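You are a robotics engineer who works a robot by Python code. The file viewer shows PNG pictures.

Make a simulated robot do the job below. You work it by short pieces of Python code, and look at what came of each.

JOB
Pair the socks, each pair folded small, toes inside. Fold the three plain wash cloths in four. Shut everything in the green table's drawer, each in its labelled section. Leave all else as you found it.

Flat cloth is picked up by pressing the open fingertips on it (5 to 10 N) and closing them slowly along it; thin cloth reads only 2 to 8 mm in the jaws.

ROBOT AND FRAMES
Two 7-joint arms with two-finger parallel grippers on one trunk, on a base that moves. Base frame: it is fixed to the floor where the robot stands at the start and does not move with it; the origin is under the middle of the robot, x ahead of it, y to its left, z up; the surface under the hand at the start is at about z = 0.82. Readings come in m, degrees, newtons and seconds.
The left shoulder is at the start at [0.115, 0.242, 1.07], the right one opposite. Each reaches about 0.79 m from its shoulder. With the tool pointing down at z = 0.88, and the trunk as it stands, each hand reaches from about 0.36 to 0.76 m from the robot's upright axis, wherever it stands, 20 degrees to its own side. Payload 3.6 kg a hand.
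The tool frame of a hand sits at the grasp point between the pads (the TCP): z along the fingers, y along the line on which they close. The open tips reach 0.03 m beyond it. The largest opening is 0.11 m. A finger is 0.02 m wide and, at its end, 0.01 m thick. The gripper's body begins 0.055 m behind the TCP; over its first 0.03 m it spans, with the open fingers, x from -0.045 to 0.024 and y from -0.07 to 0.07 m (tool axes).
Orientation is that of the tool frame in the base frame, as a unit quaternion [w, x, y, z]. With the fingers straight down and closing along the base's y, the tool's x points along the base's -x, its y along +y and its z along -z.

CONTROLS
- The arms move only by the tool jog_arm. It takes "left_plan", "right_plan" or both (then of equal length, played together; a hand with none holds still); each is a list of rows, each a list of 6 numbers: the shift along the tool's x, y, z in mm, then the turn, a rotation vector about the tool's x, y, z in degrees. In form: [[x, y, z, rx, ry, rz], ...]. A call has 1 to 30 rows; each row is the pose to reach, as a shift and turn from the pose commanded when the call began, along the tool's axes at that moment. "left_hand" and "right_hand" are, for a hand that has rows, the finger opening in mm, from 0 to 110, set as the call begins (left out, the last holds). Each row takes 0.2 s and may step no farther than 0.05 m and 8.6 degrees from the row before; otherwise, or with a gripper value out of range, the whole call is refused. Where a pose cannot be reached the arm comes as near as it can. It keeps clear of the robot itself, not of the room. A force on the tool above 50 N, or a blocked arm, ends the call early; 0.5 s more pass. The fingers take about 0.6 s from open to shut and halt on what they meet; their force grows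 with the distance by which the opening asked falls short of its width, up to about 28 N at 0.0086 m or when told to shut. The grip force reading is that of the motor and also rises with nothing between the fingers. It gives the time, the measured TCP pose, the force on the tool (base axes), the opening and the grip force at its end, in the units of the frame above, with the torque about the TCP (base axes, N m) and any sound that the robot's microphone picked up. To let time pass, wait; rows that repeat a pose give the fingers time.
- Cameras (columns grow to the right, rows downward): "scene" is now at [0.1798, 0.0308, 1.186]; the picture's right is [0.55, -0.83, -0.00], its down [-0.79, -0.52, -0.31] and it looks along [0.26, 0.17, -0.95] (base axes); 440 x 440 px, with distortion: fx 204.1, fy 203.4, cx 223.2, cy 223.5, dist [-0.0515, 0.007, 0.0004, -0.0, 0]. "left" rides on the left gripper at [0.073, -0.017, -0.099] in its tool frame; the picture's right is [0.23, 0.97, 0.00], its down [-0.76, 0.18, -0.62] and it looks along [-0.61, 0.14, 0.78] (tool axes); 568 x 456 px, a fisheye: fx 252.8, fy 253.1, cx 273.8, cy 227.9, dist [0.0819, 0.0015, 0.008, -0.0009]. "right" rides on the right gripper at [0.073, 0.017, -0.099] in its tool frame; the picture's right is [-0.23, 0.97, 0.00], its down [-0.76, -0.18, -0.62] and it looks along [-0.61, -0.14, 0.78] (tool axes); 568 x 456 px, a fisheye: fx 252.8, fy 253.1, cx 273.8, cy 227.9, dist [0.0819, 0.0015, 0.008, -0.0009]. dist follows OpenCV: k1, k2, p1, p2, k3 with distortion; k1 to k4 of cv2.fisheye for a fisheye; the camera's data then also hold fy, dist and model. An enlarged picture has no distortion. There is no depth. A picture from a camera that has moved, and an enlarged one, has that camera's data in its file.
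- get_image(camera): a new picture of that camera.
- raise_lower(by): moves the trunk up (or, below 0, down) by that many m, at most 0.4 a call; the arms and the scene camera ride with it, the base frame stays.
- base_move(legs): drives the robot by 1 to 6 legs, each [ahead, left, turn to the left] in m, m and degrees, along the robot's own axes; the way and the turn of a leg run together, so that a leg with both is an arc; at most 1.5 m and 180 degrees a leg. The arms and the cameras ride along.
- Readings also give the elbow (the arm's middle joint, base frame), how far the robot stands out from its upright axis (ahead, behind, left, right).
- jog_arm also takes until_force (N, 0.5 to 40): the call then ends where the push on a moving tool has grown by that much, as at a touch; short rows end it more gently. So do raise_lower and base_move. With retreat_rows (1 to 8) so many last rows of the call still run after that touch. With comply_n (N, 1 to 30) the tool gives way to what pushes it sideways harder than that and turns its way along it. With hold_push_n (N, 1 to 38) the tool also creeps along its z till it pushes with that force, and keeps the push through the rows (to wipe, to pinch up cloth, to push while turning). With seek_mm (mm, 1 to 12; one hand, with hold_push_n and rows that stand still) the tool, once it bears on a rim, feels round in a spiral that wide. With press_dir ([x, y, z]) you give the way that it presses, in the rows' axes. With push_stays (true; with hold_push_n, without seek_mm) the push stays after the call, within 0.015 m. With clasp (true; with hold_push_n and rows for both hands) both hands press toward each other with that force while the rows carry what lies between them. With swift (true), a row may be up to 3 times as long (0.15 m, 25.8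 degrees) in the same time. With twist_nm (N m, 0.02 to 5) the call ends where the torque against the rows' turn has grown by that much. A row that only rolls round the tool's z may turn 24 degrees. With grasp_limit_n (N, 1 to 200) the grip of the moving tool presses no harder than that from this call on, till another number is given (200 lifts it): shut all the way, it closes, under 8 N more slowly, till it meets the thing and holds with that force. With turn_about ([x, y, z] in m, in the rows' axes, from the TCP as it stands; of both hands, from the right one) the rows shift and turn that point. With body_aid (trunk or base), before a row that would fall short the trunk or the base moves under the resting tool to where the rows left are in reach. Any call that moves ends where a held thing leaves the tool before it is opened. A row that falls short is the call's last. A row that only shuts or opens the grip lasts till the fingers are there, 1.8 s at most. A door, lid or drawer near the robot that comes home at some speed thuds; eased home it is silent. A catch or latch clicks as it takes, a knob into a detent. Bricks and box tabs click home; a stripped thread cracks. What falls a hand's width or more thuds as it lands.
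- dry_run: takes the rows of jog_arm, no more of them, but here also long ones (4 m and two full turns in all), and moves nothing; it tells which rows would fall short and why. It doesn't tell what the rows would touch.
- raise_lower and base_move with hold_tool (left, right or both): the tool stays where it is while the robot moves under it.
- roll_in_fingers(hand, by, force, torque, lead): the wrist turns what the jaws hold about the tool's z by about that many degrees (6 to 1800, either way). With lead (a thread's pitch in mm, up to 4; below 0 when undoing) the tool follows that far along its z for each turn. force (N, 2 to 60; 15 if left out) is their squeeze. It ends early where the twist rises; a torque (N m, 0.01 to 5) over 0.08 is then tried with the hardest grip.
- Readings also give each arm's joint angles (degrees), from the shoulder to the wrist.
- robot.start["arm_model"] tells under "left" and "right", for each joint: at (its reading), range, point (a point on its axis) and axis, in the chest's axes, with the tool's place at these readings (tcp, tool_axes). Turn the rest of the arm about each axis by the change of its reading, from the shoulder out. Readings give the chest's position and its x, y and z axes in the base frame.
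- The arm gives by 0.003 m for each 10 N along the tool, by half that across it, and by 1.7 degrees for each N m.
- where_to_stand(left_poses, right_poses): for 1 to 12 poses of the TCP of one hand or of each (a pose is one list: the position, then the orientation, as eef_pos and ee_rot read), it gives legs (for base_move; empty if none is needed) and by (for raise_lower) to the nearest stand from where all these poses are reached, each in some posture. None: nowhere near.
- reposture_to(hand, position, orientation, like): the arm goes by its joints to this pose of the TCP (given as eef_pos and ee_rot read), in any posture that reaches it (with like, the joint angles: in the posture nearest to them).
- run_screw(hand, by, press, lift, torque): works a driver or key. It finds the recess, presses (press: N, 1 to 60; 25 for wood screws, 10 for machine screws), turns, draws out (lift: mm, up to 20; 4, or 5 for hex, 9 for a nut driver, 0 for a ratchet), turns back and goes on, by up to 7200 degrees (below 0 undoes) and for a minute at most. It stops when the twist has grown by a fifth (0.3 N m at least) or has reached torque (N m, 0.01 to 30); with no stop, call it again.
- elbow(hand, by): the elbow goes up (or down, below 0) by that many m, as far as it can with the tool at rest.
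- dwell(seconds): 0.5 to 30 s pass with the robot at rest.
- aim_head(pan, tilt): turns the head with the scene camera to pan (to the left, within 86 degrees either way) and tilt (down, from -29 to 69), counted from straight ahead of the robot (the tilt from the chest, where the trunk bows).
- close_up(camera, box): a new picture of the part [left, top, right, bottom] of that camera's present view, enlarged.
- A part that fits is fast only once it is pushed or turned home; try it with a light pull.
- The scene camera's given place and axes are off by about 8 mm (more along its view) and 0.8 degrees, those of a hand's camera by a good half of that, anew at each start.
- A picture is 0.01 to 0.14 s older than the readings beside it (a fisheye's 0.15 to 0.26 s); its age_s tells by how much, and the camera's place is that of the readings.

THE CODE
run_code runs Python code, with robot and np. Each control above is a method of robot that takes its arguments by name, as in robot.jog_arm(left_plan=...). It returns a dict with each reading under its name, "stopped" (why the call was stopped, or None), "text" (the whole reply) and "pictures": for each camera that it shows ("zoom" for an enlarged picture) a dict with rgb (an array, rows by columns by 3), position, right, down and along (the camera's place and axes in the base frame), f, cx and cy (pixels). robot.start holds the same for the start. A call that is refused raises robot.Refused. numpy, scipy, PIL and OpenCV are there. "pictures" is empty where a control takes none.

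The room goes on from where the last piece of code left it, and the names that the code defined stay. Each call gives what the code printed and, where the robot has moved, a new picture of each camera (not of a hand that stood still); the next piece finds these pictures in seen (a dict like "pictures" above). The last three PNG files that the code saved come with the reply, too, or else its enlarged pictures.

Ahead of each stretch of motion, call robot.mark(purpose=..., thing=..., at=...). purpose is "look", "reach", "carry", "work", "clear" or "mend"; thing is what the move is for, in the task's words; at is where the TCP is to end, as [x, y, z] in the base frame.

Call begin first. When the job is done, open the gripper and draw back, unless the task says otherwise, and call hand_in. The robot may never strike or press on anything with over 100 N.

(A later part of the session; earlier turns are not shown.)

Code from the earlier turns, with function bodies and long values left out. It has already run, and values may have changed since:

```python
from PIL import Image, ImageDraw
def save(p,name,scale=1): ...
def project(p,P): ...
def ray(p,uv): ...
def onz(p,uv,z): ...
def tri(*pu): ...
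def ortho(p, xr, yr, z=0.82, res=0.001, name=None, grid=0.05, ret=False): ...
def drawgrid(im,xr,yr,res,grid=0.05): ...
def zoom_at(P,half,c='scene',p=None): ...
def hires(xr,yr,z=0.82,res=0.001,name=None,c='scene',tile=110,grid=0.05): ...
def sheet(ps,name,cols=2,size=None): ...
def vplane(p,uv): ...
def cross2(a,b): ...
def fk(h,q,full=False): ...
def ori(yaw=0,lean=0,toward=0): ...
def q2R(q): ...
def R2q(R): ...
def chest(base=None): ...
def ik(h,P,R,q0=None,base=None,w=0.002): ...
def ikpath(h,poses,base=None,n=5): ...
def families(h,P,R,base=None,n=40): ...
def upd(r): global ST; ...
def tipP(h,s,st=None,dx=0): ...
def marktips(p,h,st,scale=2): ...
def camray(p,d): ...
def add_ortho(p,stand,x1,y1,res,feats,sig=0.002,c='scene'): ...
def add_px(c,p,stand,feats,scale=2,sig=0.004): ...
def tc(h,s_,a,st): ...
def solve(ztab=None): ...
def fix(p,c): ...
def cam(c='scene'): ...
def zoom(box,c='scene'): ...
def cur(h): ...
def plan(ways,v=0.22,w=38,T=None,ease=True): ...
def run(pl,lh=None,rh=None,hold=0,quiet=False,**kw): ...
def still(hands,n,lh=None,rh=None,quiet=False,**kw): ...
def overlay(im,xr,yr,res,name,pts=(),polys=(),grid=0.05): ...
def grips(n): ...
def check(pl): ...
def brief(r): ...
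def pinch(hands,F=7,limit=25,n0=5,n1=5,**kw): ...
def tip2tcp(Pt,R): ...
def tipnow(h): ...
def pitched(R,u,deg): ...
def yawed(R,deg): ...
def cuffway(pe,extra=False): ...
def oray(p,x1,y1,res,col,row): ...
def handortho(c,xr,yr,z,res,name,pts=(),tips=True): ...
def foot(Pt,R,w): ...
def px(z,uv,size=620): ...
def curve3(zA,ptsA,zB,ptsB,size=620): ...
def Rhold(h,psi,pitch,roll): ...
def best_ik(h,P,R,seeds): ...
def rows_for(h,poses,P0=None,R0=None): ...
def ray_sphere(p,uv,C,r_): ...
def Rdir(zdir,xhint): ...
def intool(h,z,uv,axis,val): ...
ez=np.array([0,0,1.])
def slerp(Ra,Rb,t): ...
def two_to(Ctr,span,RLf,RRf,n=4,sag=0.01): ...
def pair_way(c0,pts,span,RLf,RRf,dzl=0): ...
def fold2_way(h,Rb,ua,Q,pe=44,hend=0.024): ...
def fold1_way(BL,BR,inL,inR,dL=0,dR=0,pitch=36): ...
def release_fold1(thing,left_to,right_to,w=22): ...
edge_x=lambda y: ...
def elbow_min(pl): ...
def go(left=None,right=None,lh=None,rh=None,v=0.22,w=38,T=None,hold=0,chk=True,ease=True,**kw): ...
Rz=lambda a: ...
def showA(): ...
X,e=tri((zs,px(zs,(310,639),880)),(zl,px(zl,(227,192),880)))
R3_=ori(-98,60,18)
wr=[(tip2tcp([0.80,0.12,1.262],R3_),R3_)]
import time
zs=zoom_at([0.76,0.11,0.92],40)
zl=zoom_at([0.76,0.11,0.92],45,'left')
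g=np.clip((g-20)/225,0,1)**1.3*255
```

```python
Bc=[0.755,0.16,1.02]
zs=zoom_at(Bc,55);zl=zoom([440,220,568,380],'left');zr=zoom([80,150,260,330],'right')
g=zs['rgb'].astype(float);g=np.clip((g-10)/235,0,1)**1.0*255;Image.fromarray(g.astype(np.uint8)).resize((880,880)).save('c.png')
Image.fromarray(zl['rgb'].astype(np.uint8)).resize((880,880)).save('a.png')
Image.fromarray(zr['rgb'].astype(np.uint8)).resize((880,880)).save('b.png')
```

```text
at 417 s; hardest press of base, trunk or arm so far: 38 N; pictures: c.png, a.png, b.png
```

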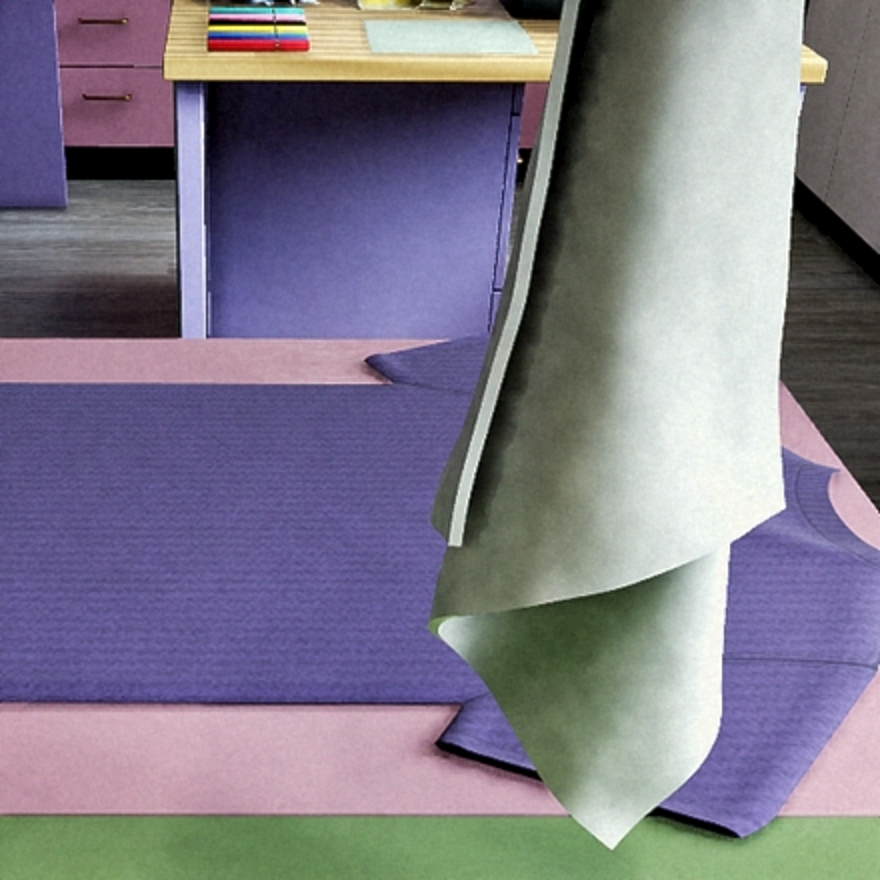

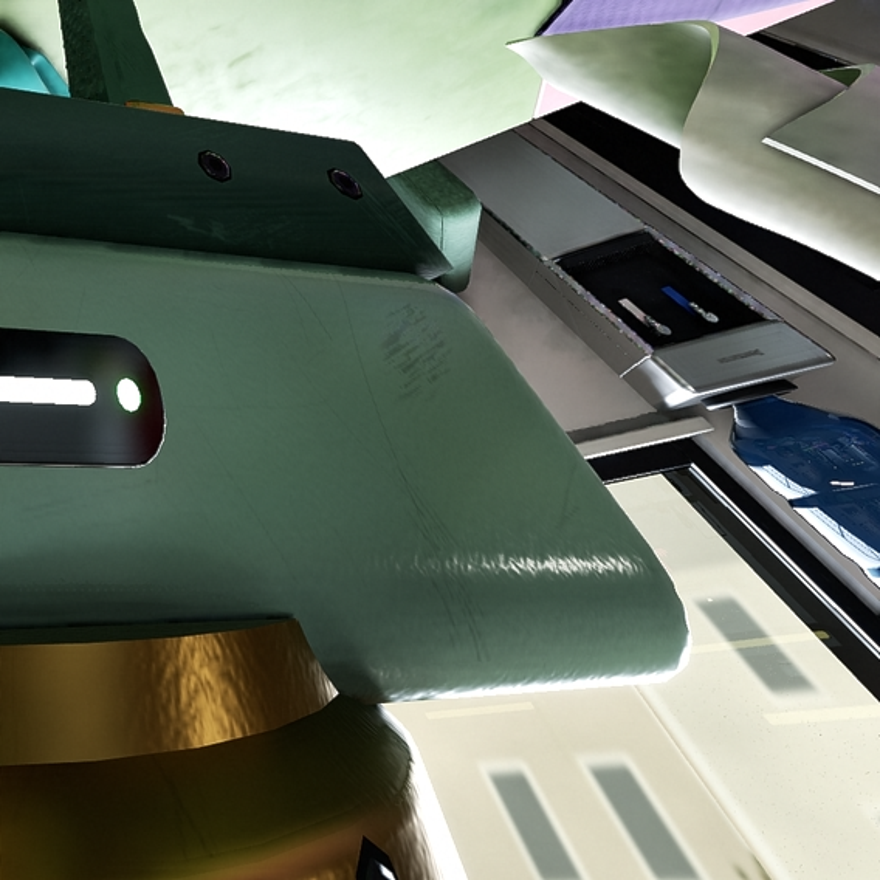

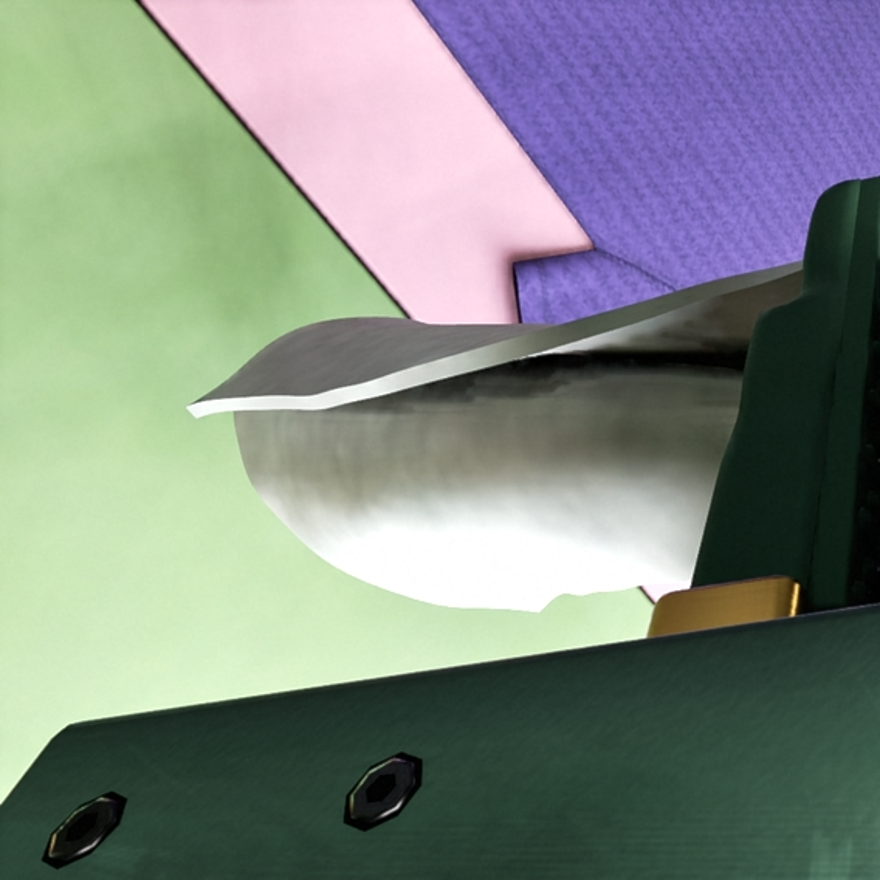

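```python
X,e=tri((zs,px(zs,(455,545),880)),(zl,px(zl,(764,141),880)),(zr,px(zr,(192,411),880)));print('B',np.round(X,4),np.round(e,4));Bw=X
X,e=tri((zs,px(zs,(432,522),880)),(zl,px(zl,(862,67),880)));print('wrap',np.round(X,4),np.round(e,4))
curve3(zs,[(470,450),(492,380),(520,280),(545,150),(568,10)],zr,[(192,411),(250,403),(325,402),(420,372),(520,345),(650,305),(800,265)],880)
print('lobe hem')
curve3(zs,[(440,620),(500,610),(560,597),(620,585),(680,562),(730,540)],zl,[(700,22),(718,35),(712,70),(695,105),(683,135),(680,165),(690,190),(720,212)],880)
```

```text
B [0.7491 0.1498 0.9908] [0.0017 0.0029 0.0017]
wrap [0.8021 0.1551 0.9769] [0.0022 0.0022]
(470, 450) [0.7514 0.1481 1.0226] 0.0
(492, 380) [0.7589 0.1427 1.0416] 0.0
(520, 280) [0.7629 0.1372 1.0692] 0.0
(545, 150) [0.7712 0.1334 1.1016] 0.0
(568, 10) [0.7765 0.1311 1.1344] 0.0
lobe hem
(440, 620) [0.733  0.1537 0.9736] 0.0
(500, 610) [0.7303 0.1341 0.9789] 0.0
(560, 597) [0.7335 0.1142 0.9826] 0.0
(620, 585) [0.7421 0.0934 0.9836] 0.0
(680, 562) [0.7533 0.0724 0.9874] 0.0
(730, 540) [0.7644 0.0544 0.9901] 0.0007
at 417 s; hardest press of base, trunk or arm so far: 38 N; pictures: none, as the robot has not moved
```

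```python
print('hem by right+head')
H=curve3(zr,[(236,420),(255,490),(290,535),(330,565),(440,605),(538,610)],zs,[(430,628),(440,620),(500,610),(560,597),(620,585),(680,562),(730,540),(785,510)],880)
print('hem by right+left')
H2=curve3(zr,[(236,420),(255,490),(290,535),(330,565)],zl,[(700,22),(718,35),(712,70),(695,105),(683,135),(680,165),(690,190),(720,212)],880)
```

```text
hem by right+head
(236, 420) [0.7619 0.1418 0.9626] 0.0001
(255, 490) [0.7516 0.1198 0.9726] 0.0002
(290, 535) [0.7502 0.1023 0.9776] 0.0
(330, 565) [0.7529 0.0873 0.9808] 0.0001
(440, 605) [0.7694 0.055  0.988 ] 0.0001
(538, 610) [0.793  0.0313 0.9901] 0.0
hem by right+left
(236, 420) [0.7627 0.1419 0.9578] 0.0001
(255, 490) [0.7526 0.1196 0.9658] 0.0001
(290, 535) [0.7511 0.1014 0.9708] 0.0
(330, 565) [0.754  0.086  0.9729] 0.0001
at 417 s; hardest press of base, trunk or arm so far: 38 N; pictures: none, as the robot has not moved
```

```python
dB=np.array([np.cos(np.radians(4))*np.sin(np.radians(76)),np.sin(np.radians(4))*np.sin(np.radians(76)),-np.cos(np.radians(76))])
RB=Rdir(dB,[0,0,-1]);print(np.round(RB,2),np.round(ori(4,76,4),2))
TB=np.array([0.771,0.150,0.998])
Ra=ori(-95,25,-10);Rb=ori(-45,52,-8)
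wl=[(tip2tcp([0.55,0.35,0.985],Ra),Ra),(tip2tcp([0.635,0.24,1.01],Rb),Rb),(tip2tcp(TB-dB*0.06,RB),RB)]
ikpath('left',wl+[(tip2tcp(TB,RB),RB)]);print(check(plan({'left':wl+[(tip2tcp(TB,RB),RB)]})))
```

```text
[[-0.24 -0.07  0.97]
 [-0.02  1.    0.07]
 [-0.97  0.   -0.24]] [[-0.24 -0.07  0.97]
 [-0.02  1.    0.07]
 [-0.97  0.   -0.24]]
left [0.538 0.352 1.012] err 0.000 0.0 q [ 121.   40.  -88.  111.  116. -101.    5.] elbow [0.33 0.62 1.14]
left [0.612 0.243 1.028] err 0.000 0.0 q [116.  23. -88. 105.  78. -92.  66.] elbow [0.38 0.54 1.13]
left [0.684 0.144 1.02 ] err 0.000 0.0 q [104.  -3. -89.  78.  42. -98. 117.] elbow [0.41 0.41 1.06]
left [0.742 0.148 1.005] err 0.000 0.0 q [104.  -7. -93.  60.  37. -80. 110.] elbow [0.4  0.38 1.06]
True
at 418 s; hardest press of base, trunk or arm so far: 38 N; pictures: scene
```

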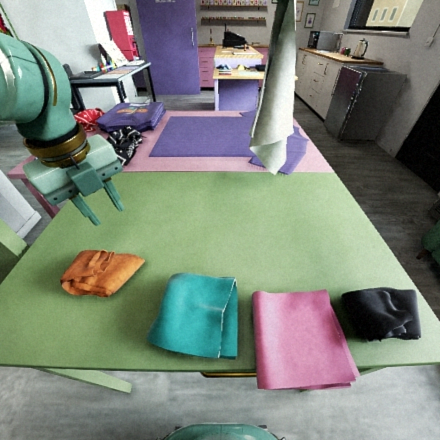

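```python
wl[-1]=(tip2tcp(TB-dB*0.085,RB),RB);wl[1]=(tip2tcp([0.62,0.24,1.01],Rb),Rb)
robot.mark(purpose='reach',thing='white wash cloth, second corner',at=list(tip2tcp(TB,RB)))
go(left=wl,lh=22,v=0.2,w=40)
```

```text
t=422.2 
 L P[0.6588, 0.142, 1.0273] F[0.4, 0.0, -0.1] w0.0223 g0.1 q[108, -1, -92, 85, 49, -104, 123] el[0.41, 0.41, 1.08]
 R P[0.7753, 0.111, 1.2763] F[0.1, 1.1, -0.3] w0.0029 g24.8 q[133, 8, -78, 34, -122, 75, -71] el[0.4, -0.05, 1.22]
 hardest press of base, trunk or arm so far: 38 N
at 422 s; hardest press of base, trunk or arm so far: 38 N; pictures: scene, left
```

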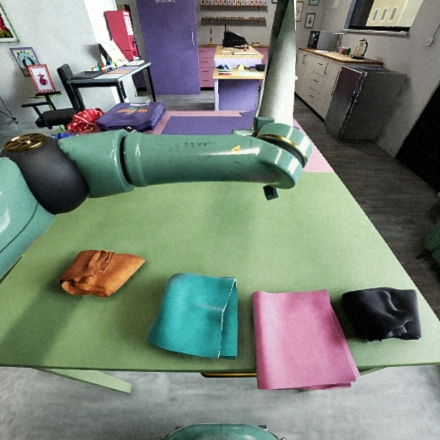

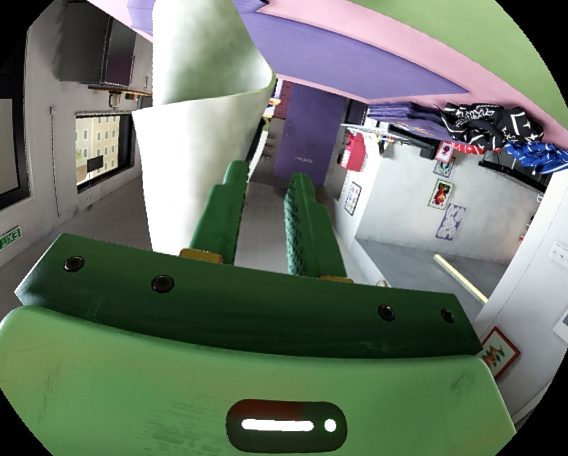

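```python
ims=[]
for i in range(4):
    p=cam('right');ims.append(p['rgb'][130:330,70:270]);time.sleep(0.45)
Image.fromarray(np.hstack(ims).astype(np.uint8)).resize((1600,400)).save('b.png')
Image.fromarray(cam('left')['rgb'].astype(np.uint8)).resize((1136,912)).save('a.png')
```

```text
at 423 s; hardest press of base, trunk or arm so far: 38 N; pictures: b.png, a.png
```

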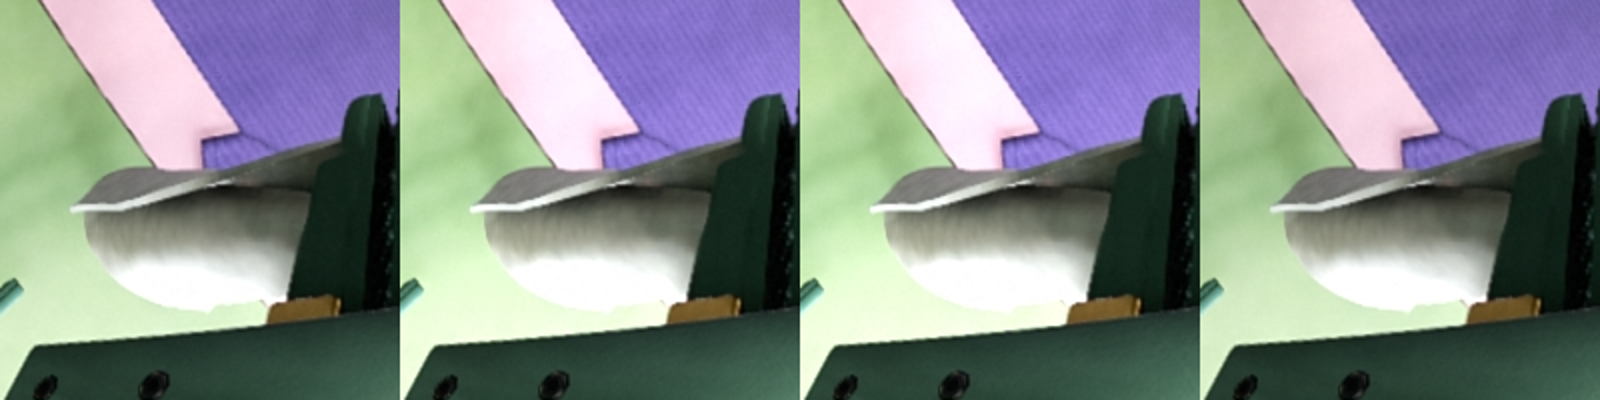

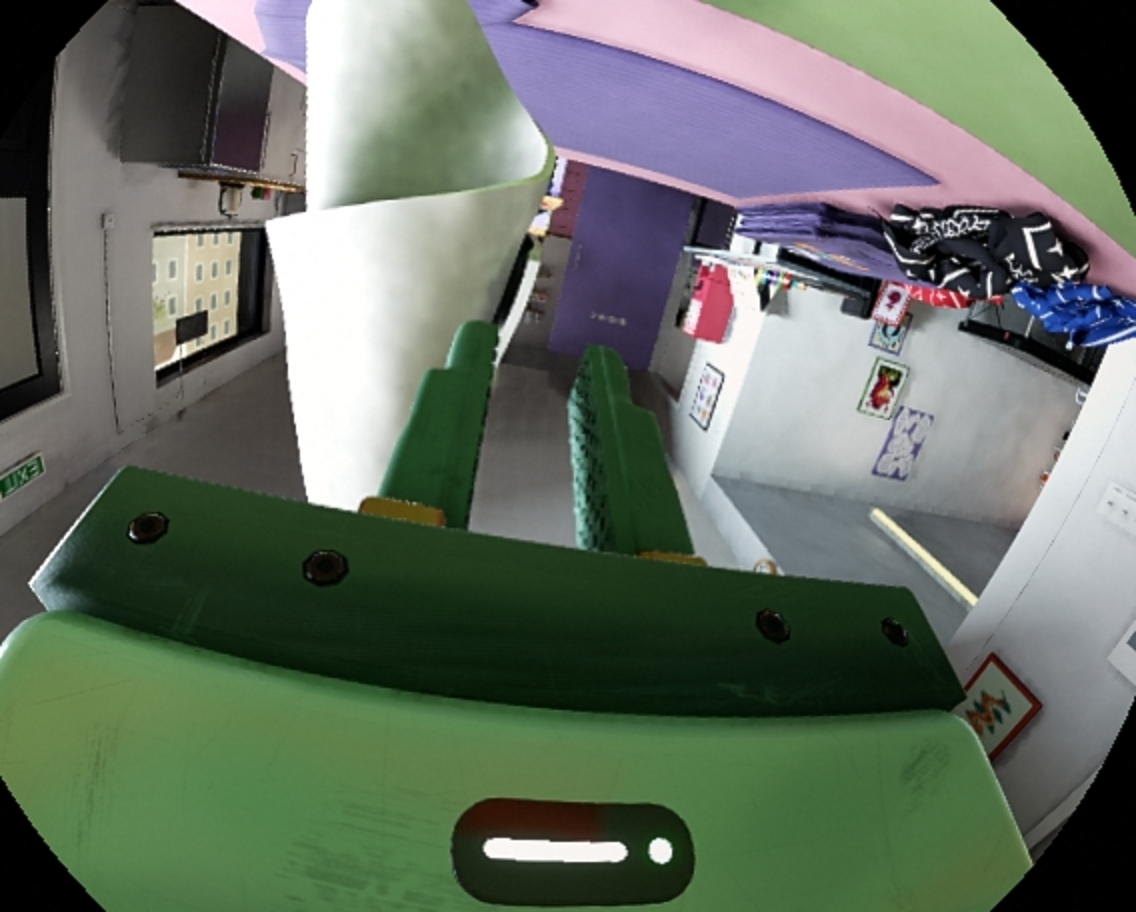

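```python
zl=zoom([200,60,330,190],'left');zr=zoom([80,150,260,330],'right')
Image.fromarray(zl['rgb'].astype(np.uint8)).resize((880,880)).save('a.png')
Image.fromarray(zr['rgb'].astype(np.uint8)).resize((880,880)).save('b.png')
```

```text
at 423 s; hardest press of base, trunk or arm so far: 38 N; pictures: a.png, b.png
```

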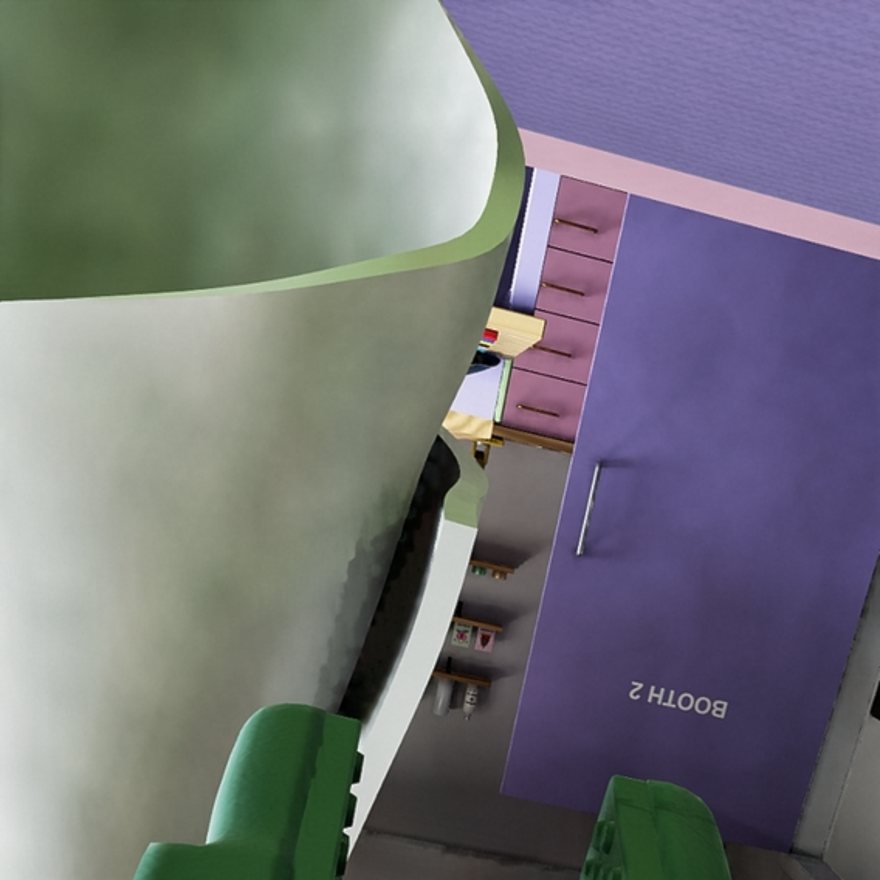

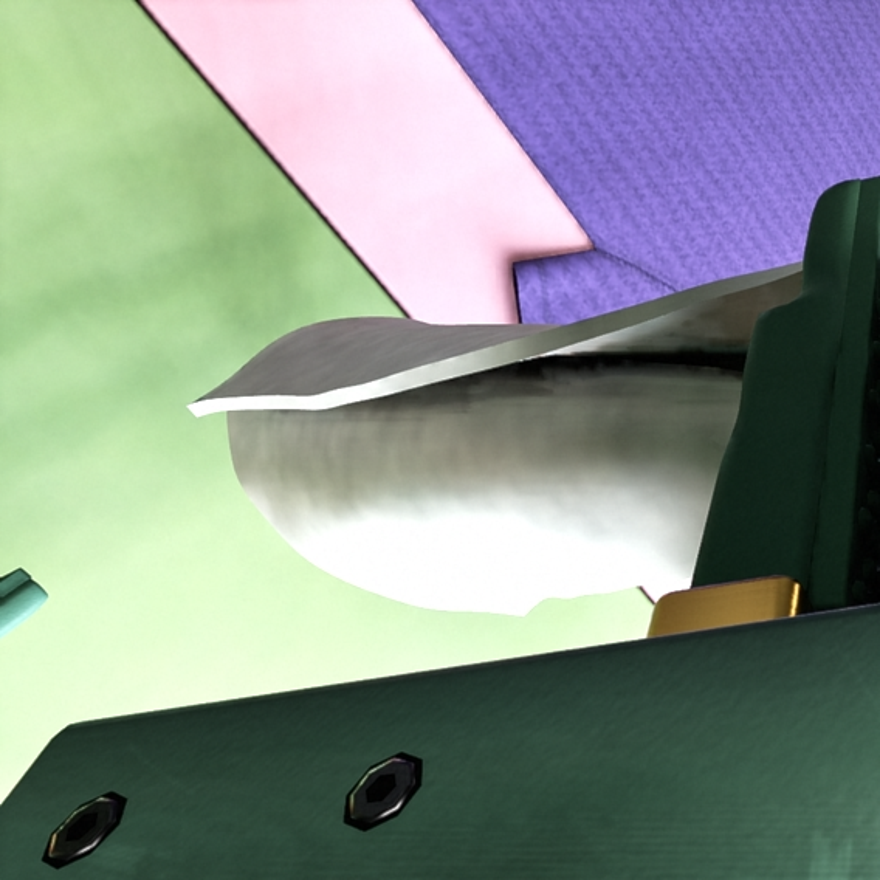

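```python
P,R=cur('left');tip=tipnow('left')
X,e=tri((zl,px(zl,(460,523),880)),(zr,px(zr,(192,410),880)));print('B',np.round(X,4),np.round(e,4),np.round(R.T@(X-tip),4));Bw=X
E=curve3(zl,[(440,600),(415,680),(385,750)],zr,[(192,410),(250,403),(325,402),(420,372),(520,345)],880)
print(np.round((E-tip)@R,4))
H=curve3(zl,[(490,235),(440,255),(380,268),(300,283),(200,295),(50,300)],zr,[(235,380),(228,420),(232,460),(250,500),(285,535),(330,567),(440,605)],880)
print(np.round((H-tip)@R,4))
Ap=tipnow('right')
for h_ in H:
    k=(Ap[2]-1.003)/(Ap[2]-h_[2]);print(np.round(R.T@(Ap+(h_-Ap)*k-tip),4))
```

```text
B [0.7505 0.1472 0.9957] [0.0036 0.0036] [ 0.0086 -0.0008  0.0668]
(440, 600) [0.7619 0.1441 1.0067] 0.0
(415, 680) [0.762  0.1428 1.0181] 0.0
(385, 750) [0.7638 0.1406 1.0292] 0.0001
[[-0.0048 -0.0047  0.075 ]
 [-0.0158 -0.0059  0.0722]
 [-0.0269 -0.0084  0.0711]]
(490, 235) [0.7592 0.1412 0.9626] 0.0001
(440, 255) [0.7553 0.1353 0.9665] 0.0001
(380, 268) [0.7519 0.1284 0.9697] 0.0001
(300, 283) [0.749  0.1192 0.9736] 0.0001
(200, 295) [0.7489 0.108  0.9775] 0.0
(50, 300) [0.7516 0.0908 0.9819] 0.0
[[ 0.0388 -0.0072  0.0828]
 [ 0.0361 -0.0128  0.0777]
 [ 0.0339 -0.0195  0.0731]
 [ 0.031  -0.0285  0.0688]
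 [ 0.0274 -0.0397  0.0671]
 [ 0.0228 -0.0571  0.0675]]
[-0.0017 -0.0107  0.0782]
[-0.0007 -0.0153  0.0742]
[ 0.0003 -0.0211  0.0704]
[ 0.0012 -0.0289  0.0668]
[ 0.0015 -0.039   0.0655]
[ 0.0014 -0.0552  0.0661]
at 423 s; hardest press of base, trunk or arm so far: 38 N; pictures: none, as the robot has not moved
```

```python
T1=tip+R@np.array([-0.003,0.002,0.06]);T2=tip+R@np.array([-0.003,0.004,0.100])
go(left=[(tip2tcp(T1,RB),RB),(tip2tcp(T2,RB),RB)],v=0.05)
zl=zoom([200,90,340,230],'left');zr=zoom([80,150,260,330],'right')
Image.fromarray(zl['rgb'].astype(np.uint8)).resize((880,880)).save('a.png')
Image.fromarray(zr['rgb'].astype(np.uint8)).resize((880,880)).save('b.png')
```

```text
t=425.4 
 L P[0.7566, 0.1528, 1.006] F[-0.1, -0.2, 0.1] w0.0223 g0.0 q[107, -9, -98, 55, 40, -75, 110] el[0.4, 0.37, 1.08]
 R P[0.7759, 0.1108, 1.2759] F[0.2, 0.7, -0.3] w0.0029 g23.8 q[133, 8, -78, 34, -122, 75, -71] el[0.4, -0.05, 1.22]
 hardest press of base, trunk or arm so far: 38 N
at 426 s; hardest press of base, trunk or arm so far: 38 N; pictures: scene, left, a.png, b.png
```

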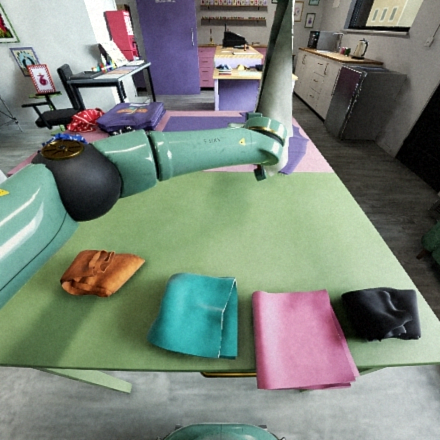

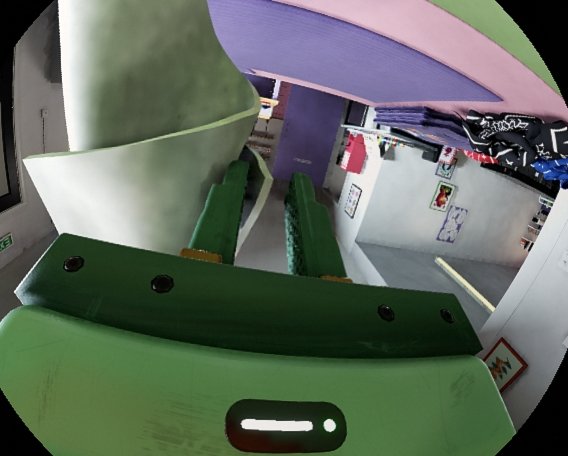

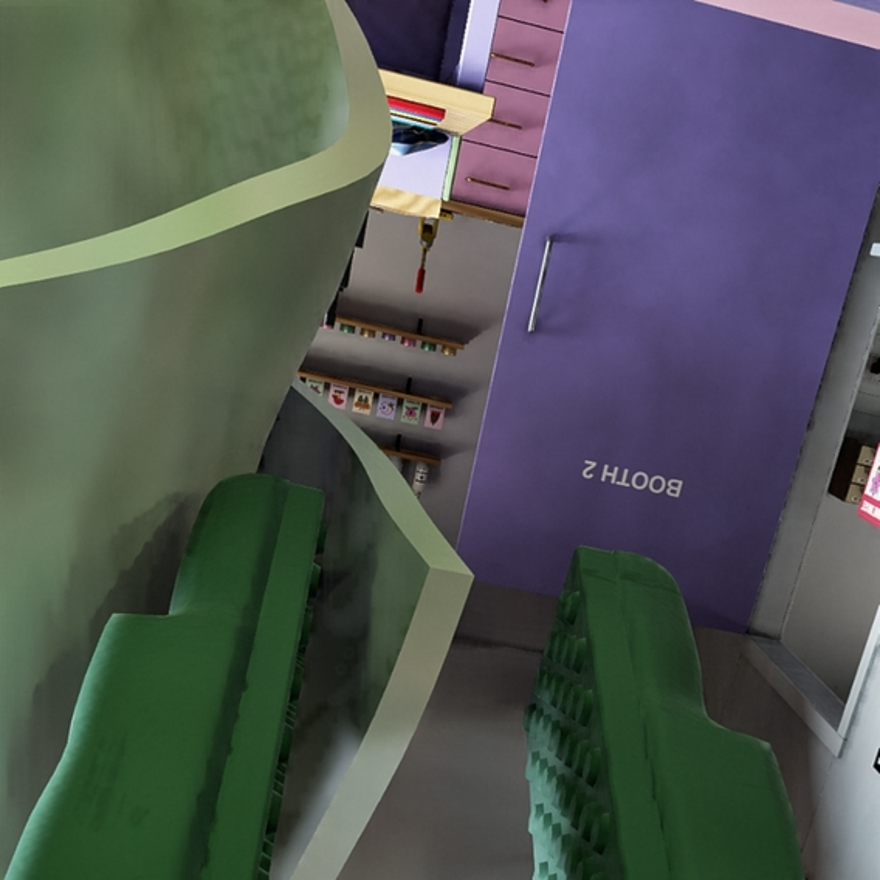

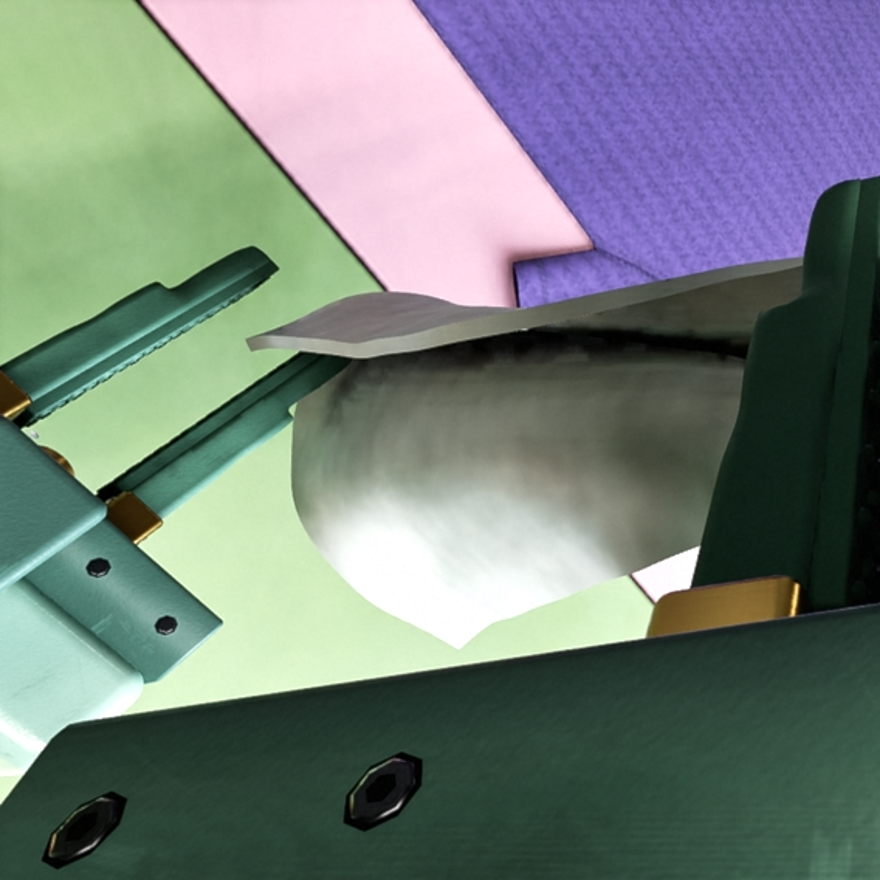

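```python
P,R=cur('left');tip=tipnow('left')
X,e=tri((zl,px(zl,(450,572),880)),(zr,px(zr,(250,345),880)));b=R.T@(X-tip);print('B',np.round(X,4),np.round(e,4),np.round(b,4))
adv=float(np.clip(0.024+b[2],0,0.02))*1.5;dx=float(np.clip(b[0]-0.010,-0.006,0.006));print(adv,dx)
if adv>0.003: go(left=[(tip2tcp(tip+R@np.array([dx,0.001,adv]),RB),RB)],v=0.04,quiet=True)
robot.mark(purpose='work',thing='white wash cloth, grip the second corner',at=list(cur('left')[0]))
still(['left'],3,lh=0,grasp_limit_n=25)
zl=zoom([200,90,340,230],'left');zr=zoom([80,150,260,330],'right')
Image.fromarray(zl['rgb'].astype(np.uint8)).resize((880,880)).save('a.png')
Image.fromarray(zr['rgb'].astype(np.uint8)).resize((880,880)).save('b.png')
```

```text
B [0.7747 0.1567 0.9919] [0.0026 0.0026] [ 0.0092  0.0026 -0.0088]
0.0227807808225927 -0.000772099830899188
t=429.1 
 L P[0.7784, 0.1548, 1.0011] F[0.2, -0.1, -0.3] w0.0029 g26.7 q[106, -12, -98, 45, 38, -67, 106] el[0.4, 0.35, 1.07]
 R P[0.7756, 0.1107, 1.2763] F[0.4, 0.9, -0.3] w0.0029 g24.8 q[133, 8, -78, 34, -122, 75, -71] el[0.4, -0.05, 1.22]
 hardest press of base, trunk or arm so far: 38 N
at 429 s; hardest press of base, trunk or arm so far: 38 N; pictures: scene, left, a.png, b.png
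```

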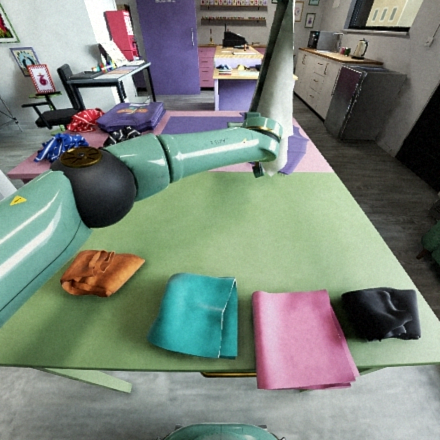

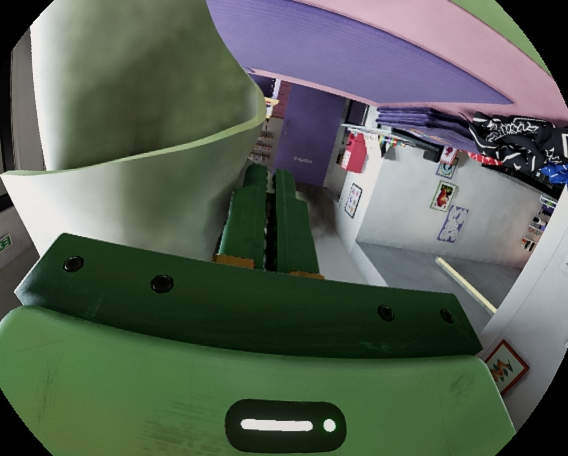

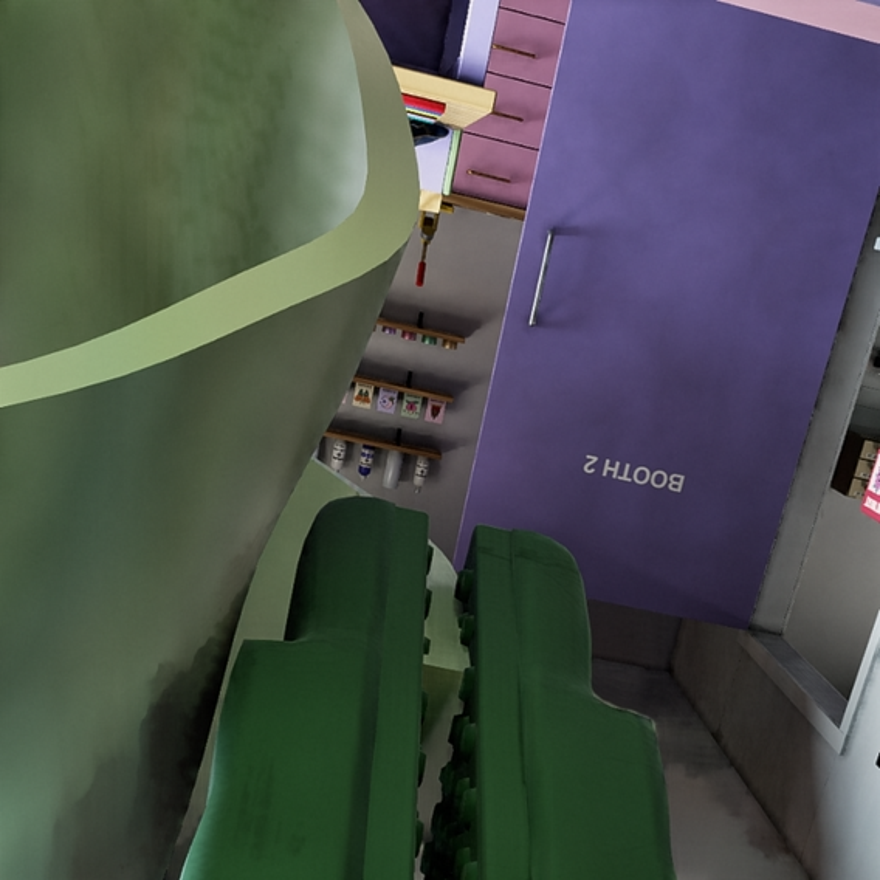

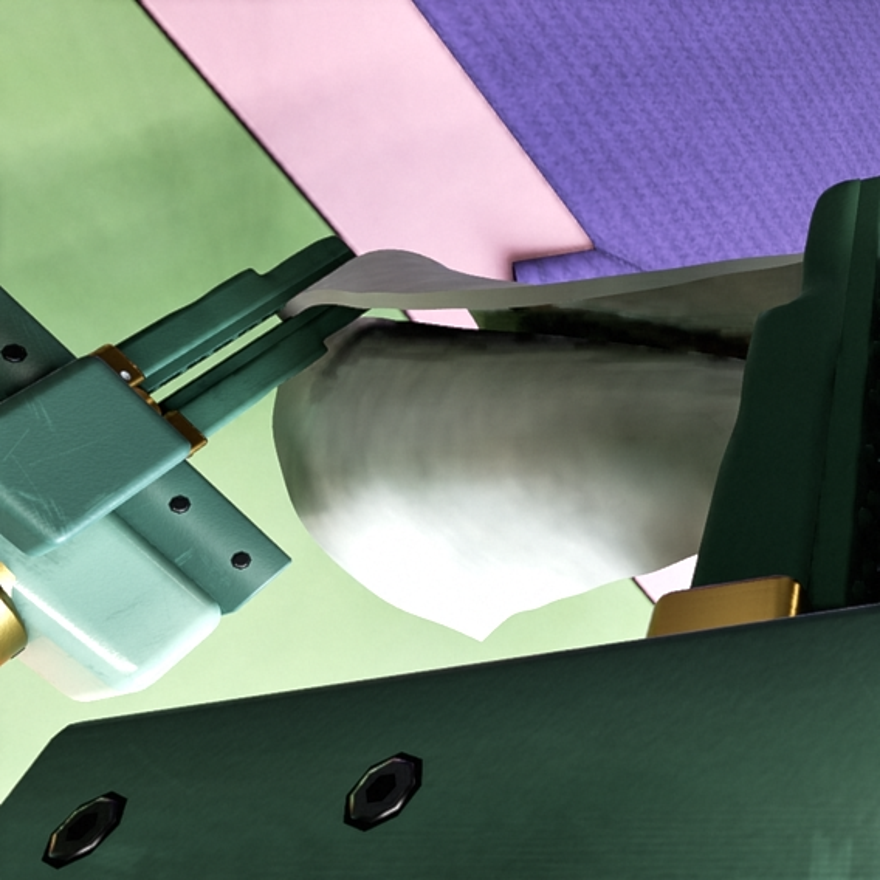

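```python
RLh=Rhold('left',-90,34,3);RRh=Rhold('right',-90,34,22)
wl,wr=two_to([0.53,0.17,1.175],0.262,RLh,RRh,n=5)
# keep the low corner off the table on the way
for i,dz in enumerate([0.015,0.025,0.02,0.008,0]):
    wl[i]=(wl[i][0]+ez*dz,wl[i][1]);wr[i]=(wr[i][0]+ez*dz,wr[i][1])
ikpath('left',wl);ikpath('right',wr);print(check(plan({'left':wl,'right':wr})))
```

```text
left [0.722 0.2   1.043] err 0.000 0.0 q [116.   7. -97.  78.  54. -76.  90.] elbow [0.4  0.46 1.12]
left [0.666 0.238 1.089] err 0.000 0.0 q [125.  19. -96.  93.  73. -78.  68.] elbow [0.38 0.52 1.17]
left [0.612 0.268 1.125] err 0.000 0.0 q [133.  26. -93. 100.  94. -84.  47.] elbow [0.35 0.55 1.21]
left [0.558 0.29  1.159] err 0.000 0.0 q [141.  29. -91. 102. 115. -95.  29.] elbow [0.32 0.57 1.24]
left [0.505 0.301 1.2  ] err 0.000 0.0 q [ 149.   28.  -90.   99.  136. -110.   16.] elbow [0.29 0.56 1.27]
right [0.725 0.081 1.288] err 0.000 0.0 q [ 136.   20.  -79.   52. -120.   84.  -71.] elbow [ 0.39 -0.12  1.23]
right [0.675 0.056 1.287] err 0.000 0.0 q [ 138.   29.  -79.   65. -117.   92.  -72.] elbow [ 0.37 -0.16  1.23]
right [0.625 0.039 1.265] err 0.000 0.0 q [ 138.   38.  -78.   80. -115.   97.  -71.] elbow [ 0.35 -0.21  1.22]
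right [0.574 0.028 1.232] err 0.000 0.0 q [ 137.   45.  -77.   93. -111.  100.  -69.] elbow [ 0.33 -0.24  1.2 ]
right [0.523 0.027 1.198] err 0.000 0.0 q [ 136.   51.  -75.  105. -108.  102.  -67.] elbow [ 0.32 -0.27  1.19]
True
at 430 s; hardest press of base, trunk or arm so far: 38 N; pictures: scene
```

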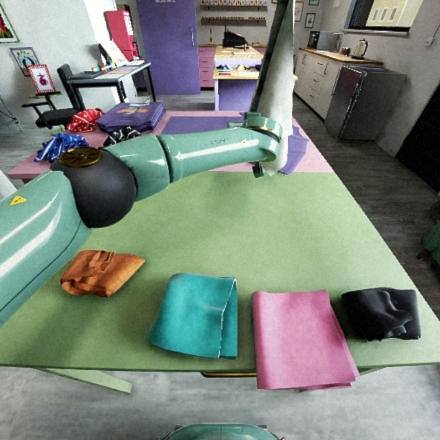

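```python
robot.mark(purpose='work',thing='white wash cloth, spread it',at=list(wl[-1][0]))
go(left=wl,right=wr,v=0.16,w=34)
```

```text
t=433.4 
 L P[0.5041, 0.3014, 1.1995] F[0.9, -7.4, -1.2] w0.0029 g26.7 q[150, 28, -90, 99, 136, -109, 16] el[0.29, 0.56, 1.27]
 R P[0.5218, 0.0293, 1.1968] F[-0.4, 8.1, 0.8] w0.0029 g24.6 q[136, 52, -75, 106, -107, 101, -66] el[0.32, -0.27, 1.19]
 hardest press of base, trunk or arm so far: 38 N
at 434 s; hardest press of base, trunk or arm so far: 38 N; pictures: scene, right, left
```

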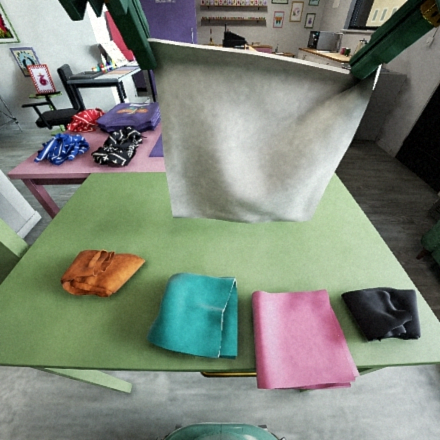

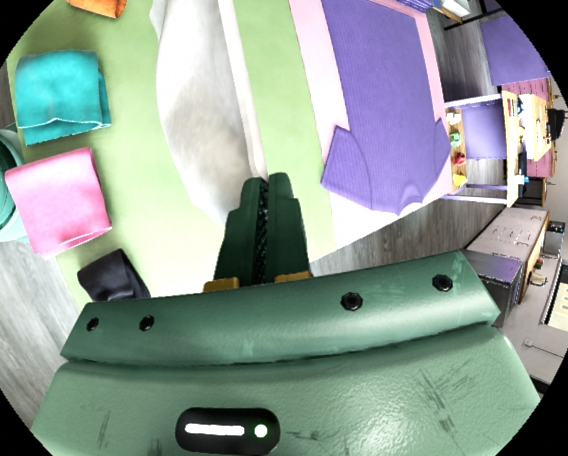

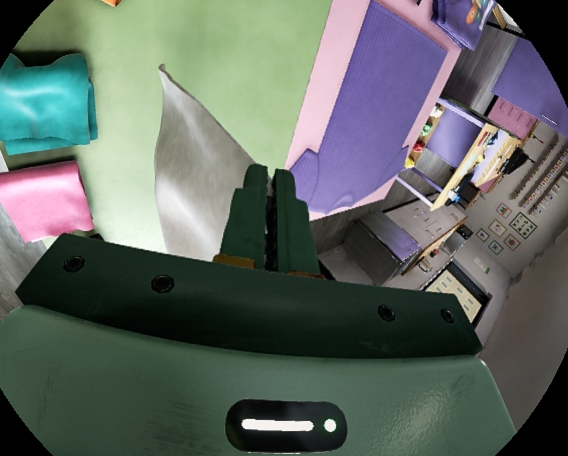

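```python
Image.fromarray(cam('scene')['rgb'].astype(np.uint8)).resize((880,880)).save('c.png')
Image.fromarray(cam('left')['rgb'].astype(np.uint8)).resize((1136,912)).save('a.png')
Image.fromarray(cam('right')['rgb'].astype(np.uint8)).resize((1136,912)).save('b.png')
print(tipnow('left'),tipnow('right'))
```

```text
[0.5209 0.3005 1.1747] [0.5366 0.0418 1.1739]
at 437 s; hardest press of base, trunk or arm so far: 38 N; pictures: c.png, a.png, b.png
```

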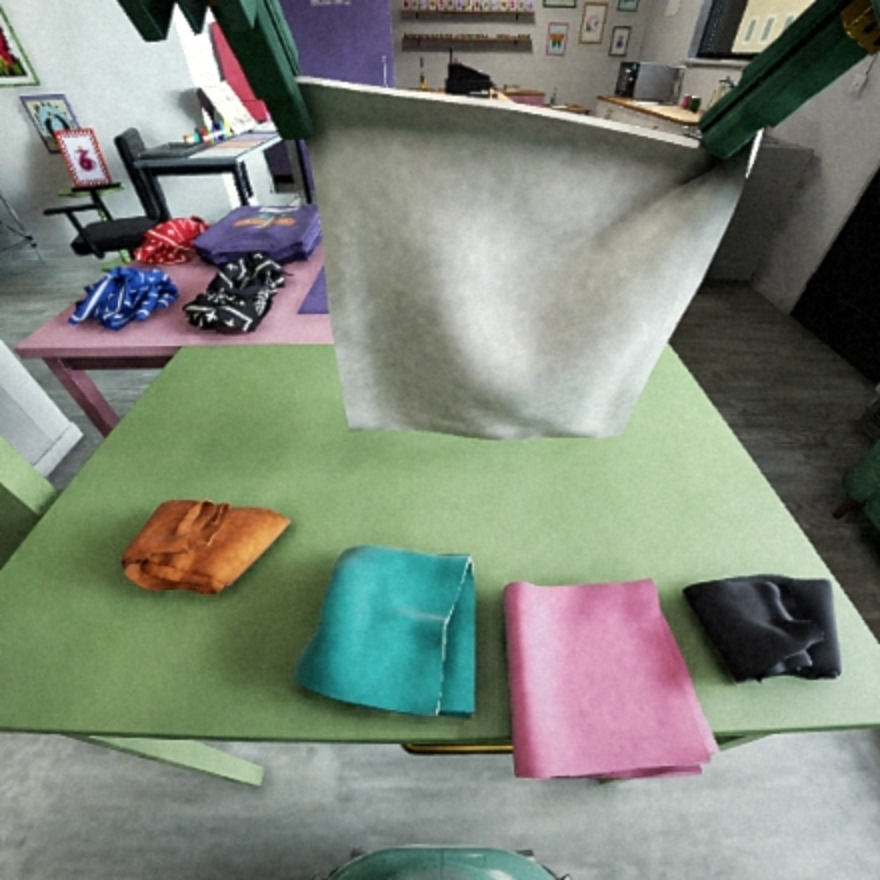

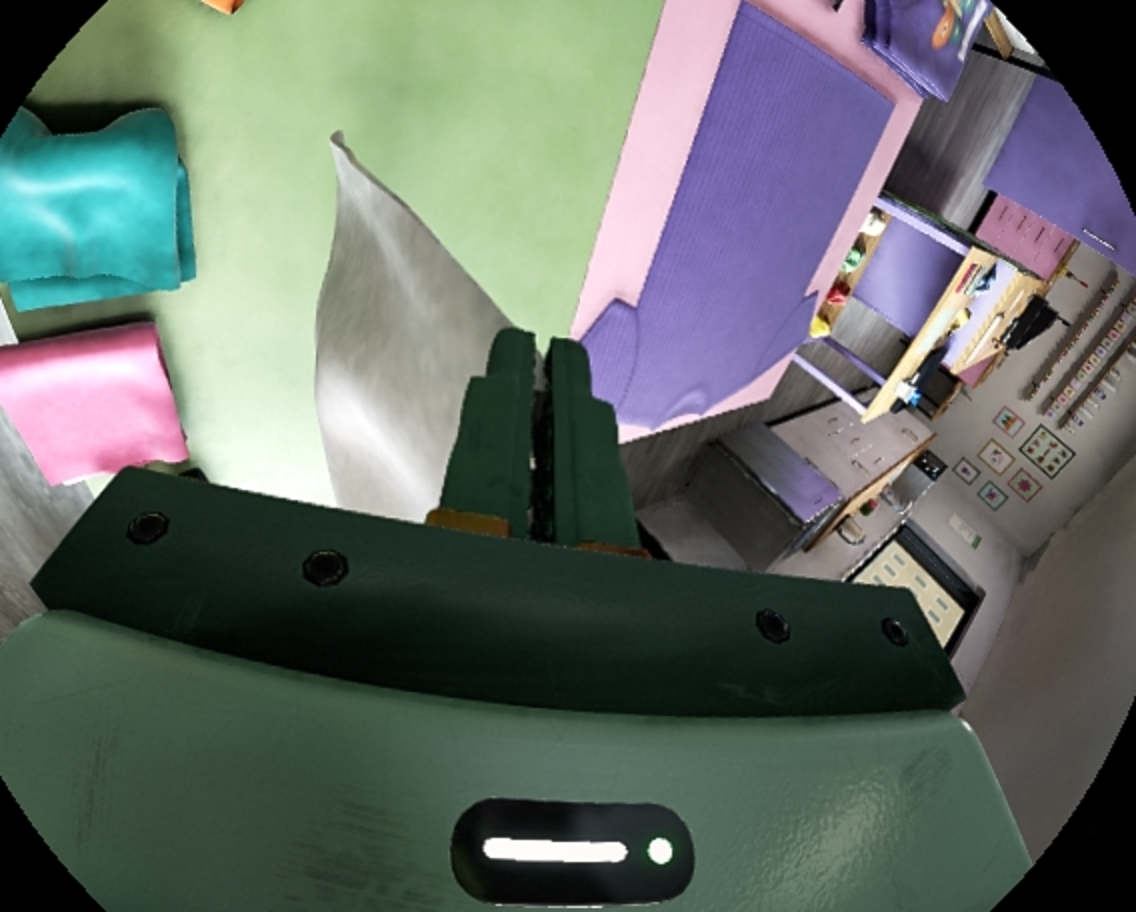

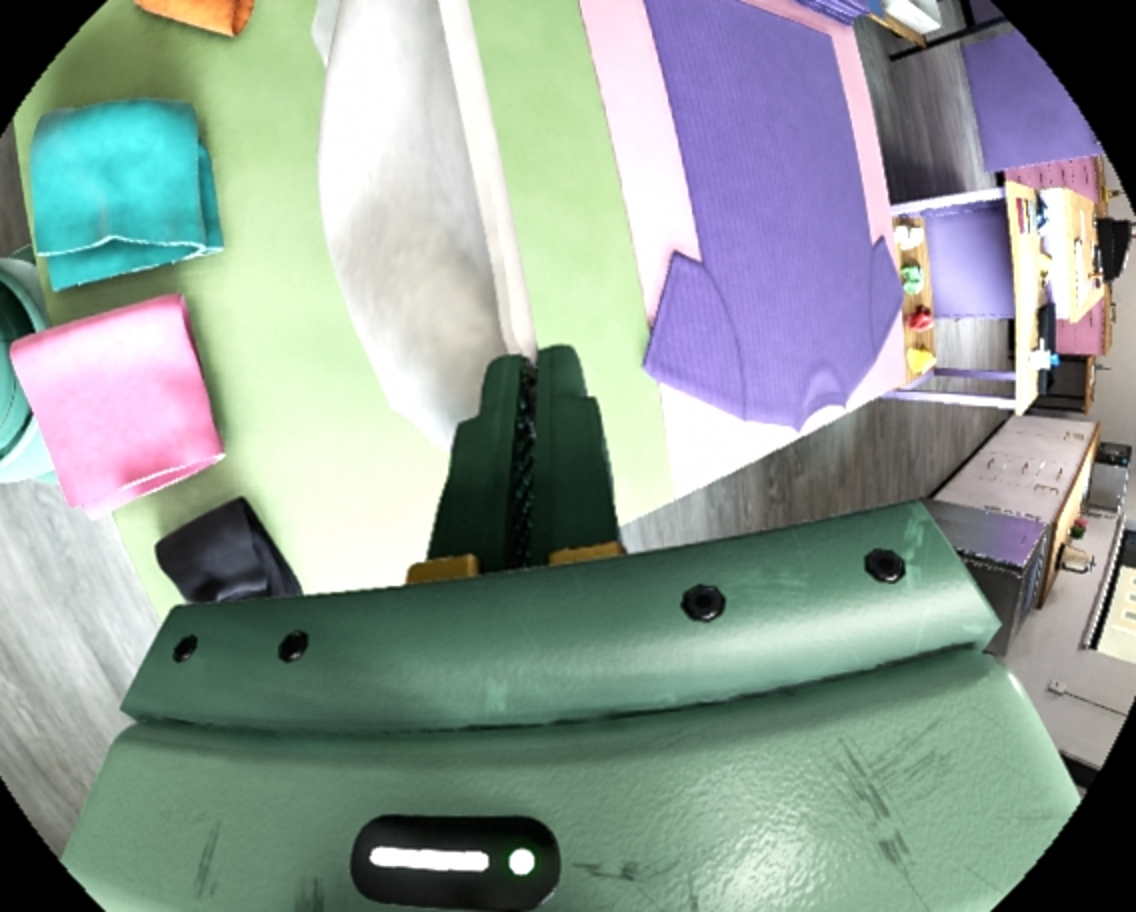

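```python
span=0.249;dzl=-0.014
RRh=Rhold('right',-90,34,24)
c0=(0.52,0.171)
wl,wr=pair_way(c0,[(0,0.335)],span,RLh,RRh,dzl)
robot.mark(purpose='work',thing='white wash cloth, first fold',at=list(wl[-1][0]))
go(left=wl,right=wr,v=0.08)
```

```text
t=438.0 
 L P[0.4967, 0.2978, 1.1694] F[0.6, -1.7, -0.4] w0.0029 g26.5 q[150, 29, -93, 105, 133, -105, 19] el[0.29, 0.57, 1.27]
 R P[0.5141, 0.0315, 1.1821] F[0.0, 2.1, 0.0] w0.0029 g24.7 q[134, 53, -74, 110, -107, 99, -63] el[0.32, -0.27, 1.18]
 hardest press of base, trunk or arm so far: 38 N
at 438 s; hardest press of base, trunk or arm so far: 38 N; pictures: scene, right, left
```

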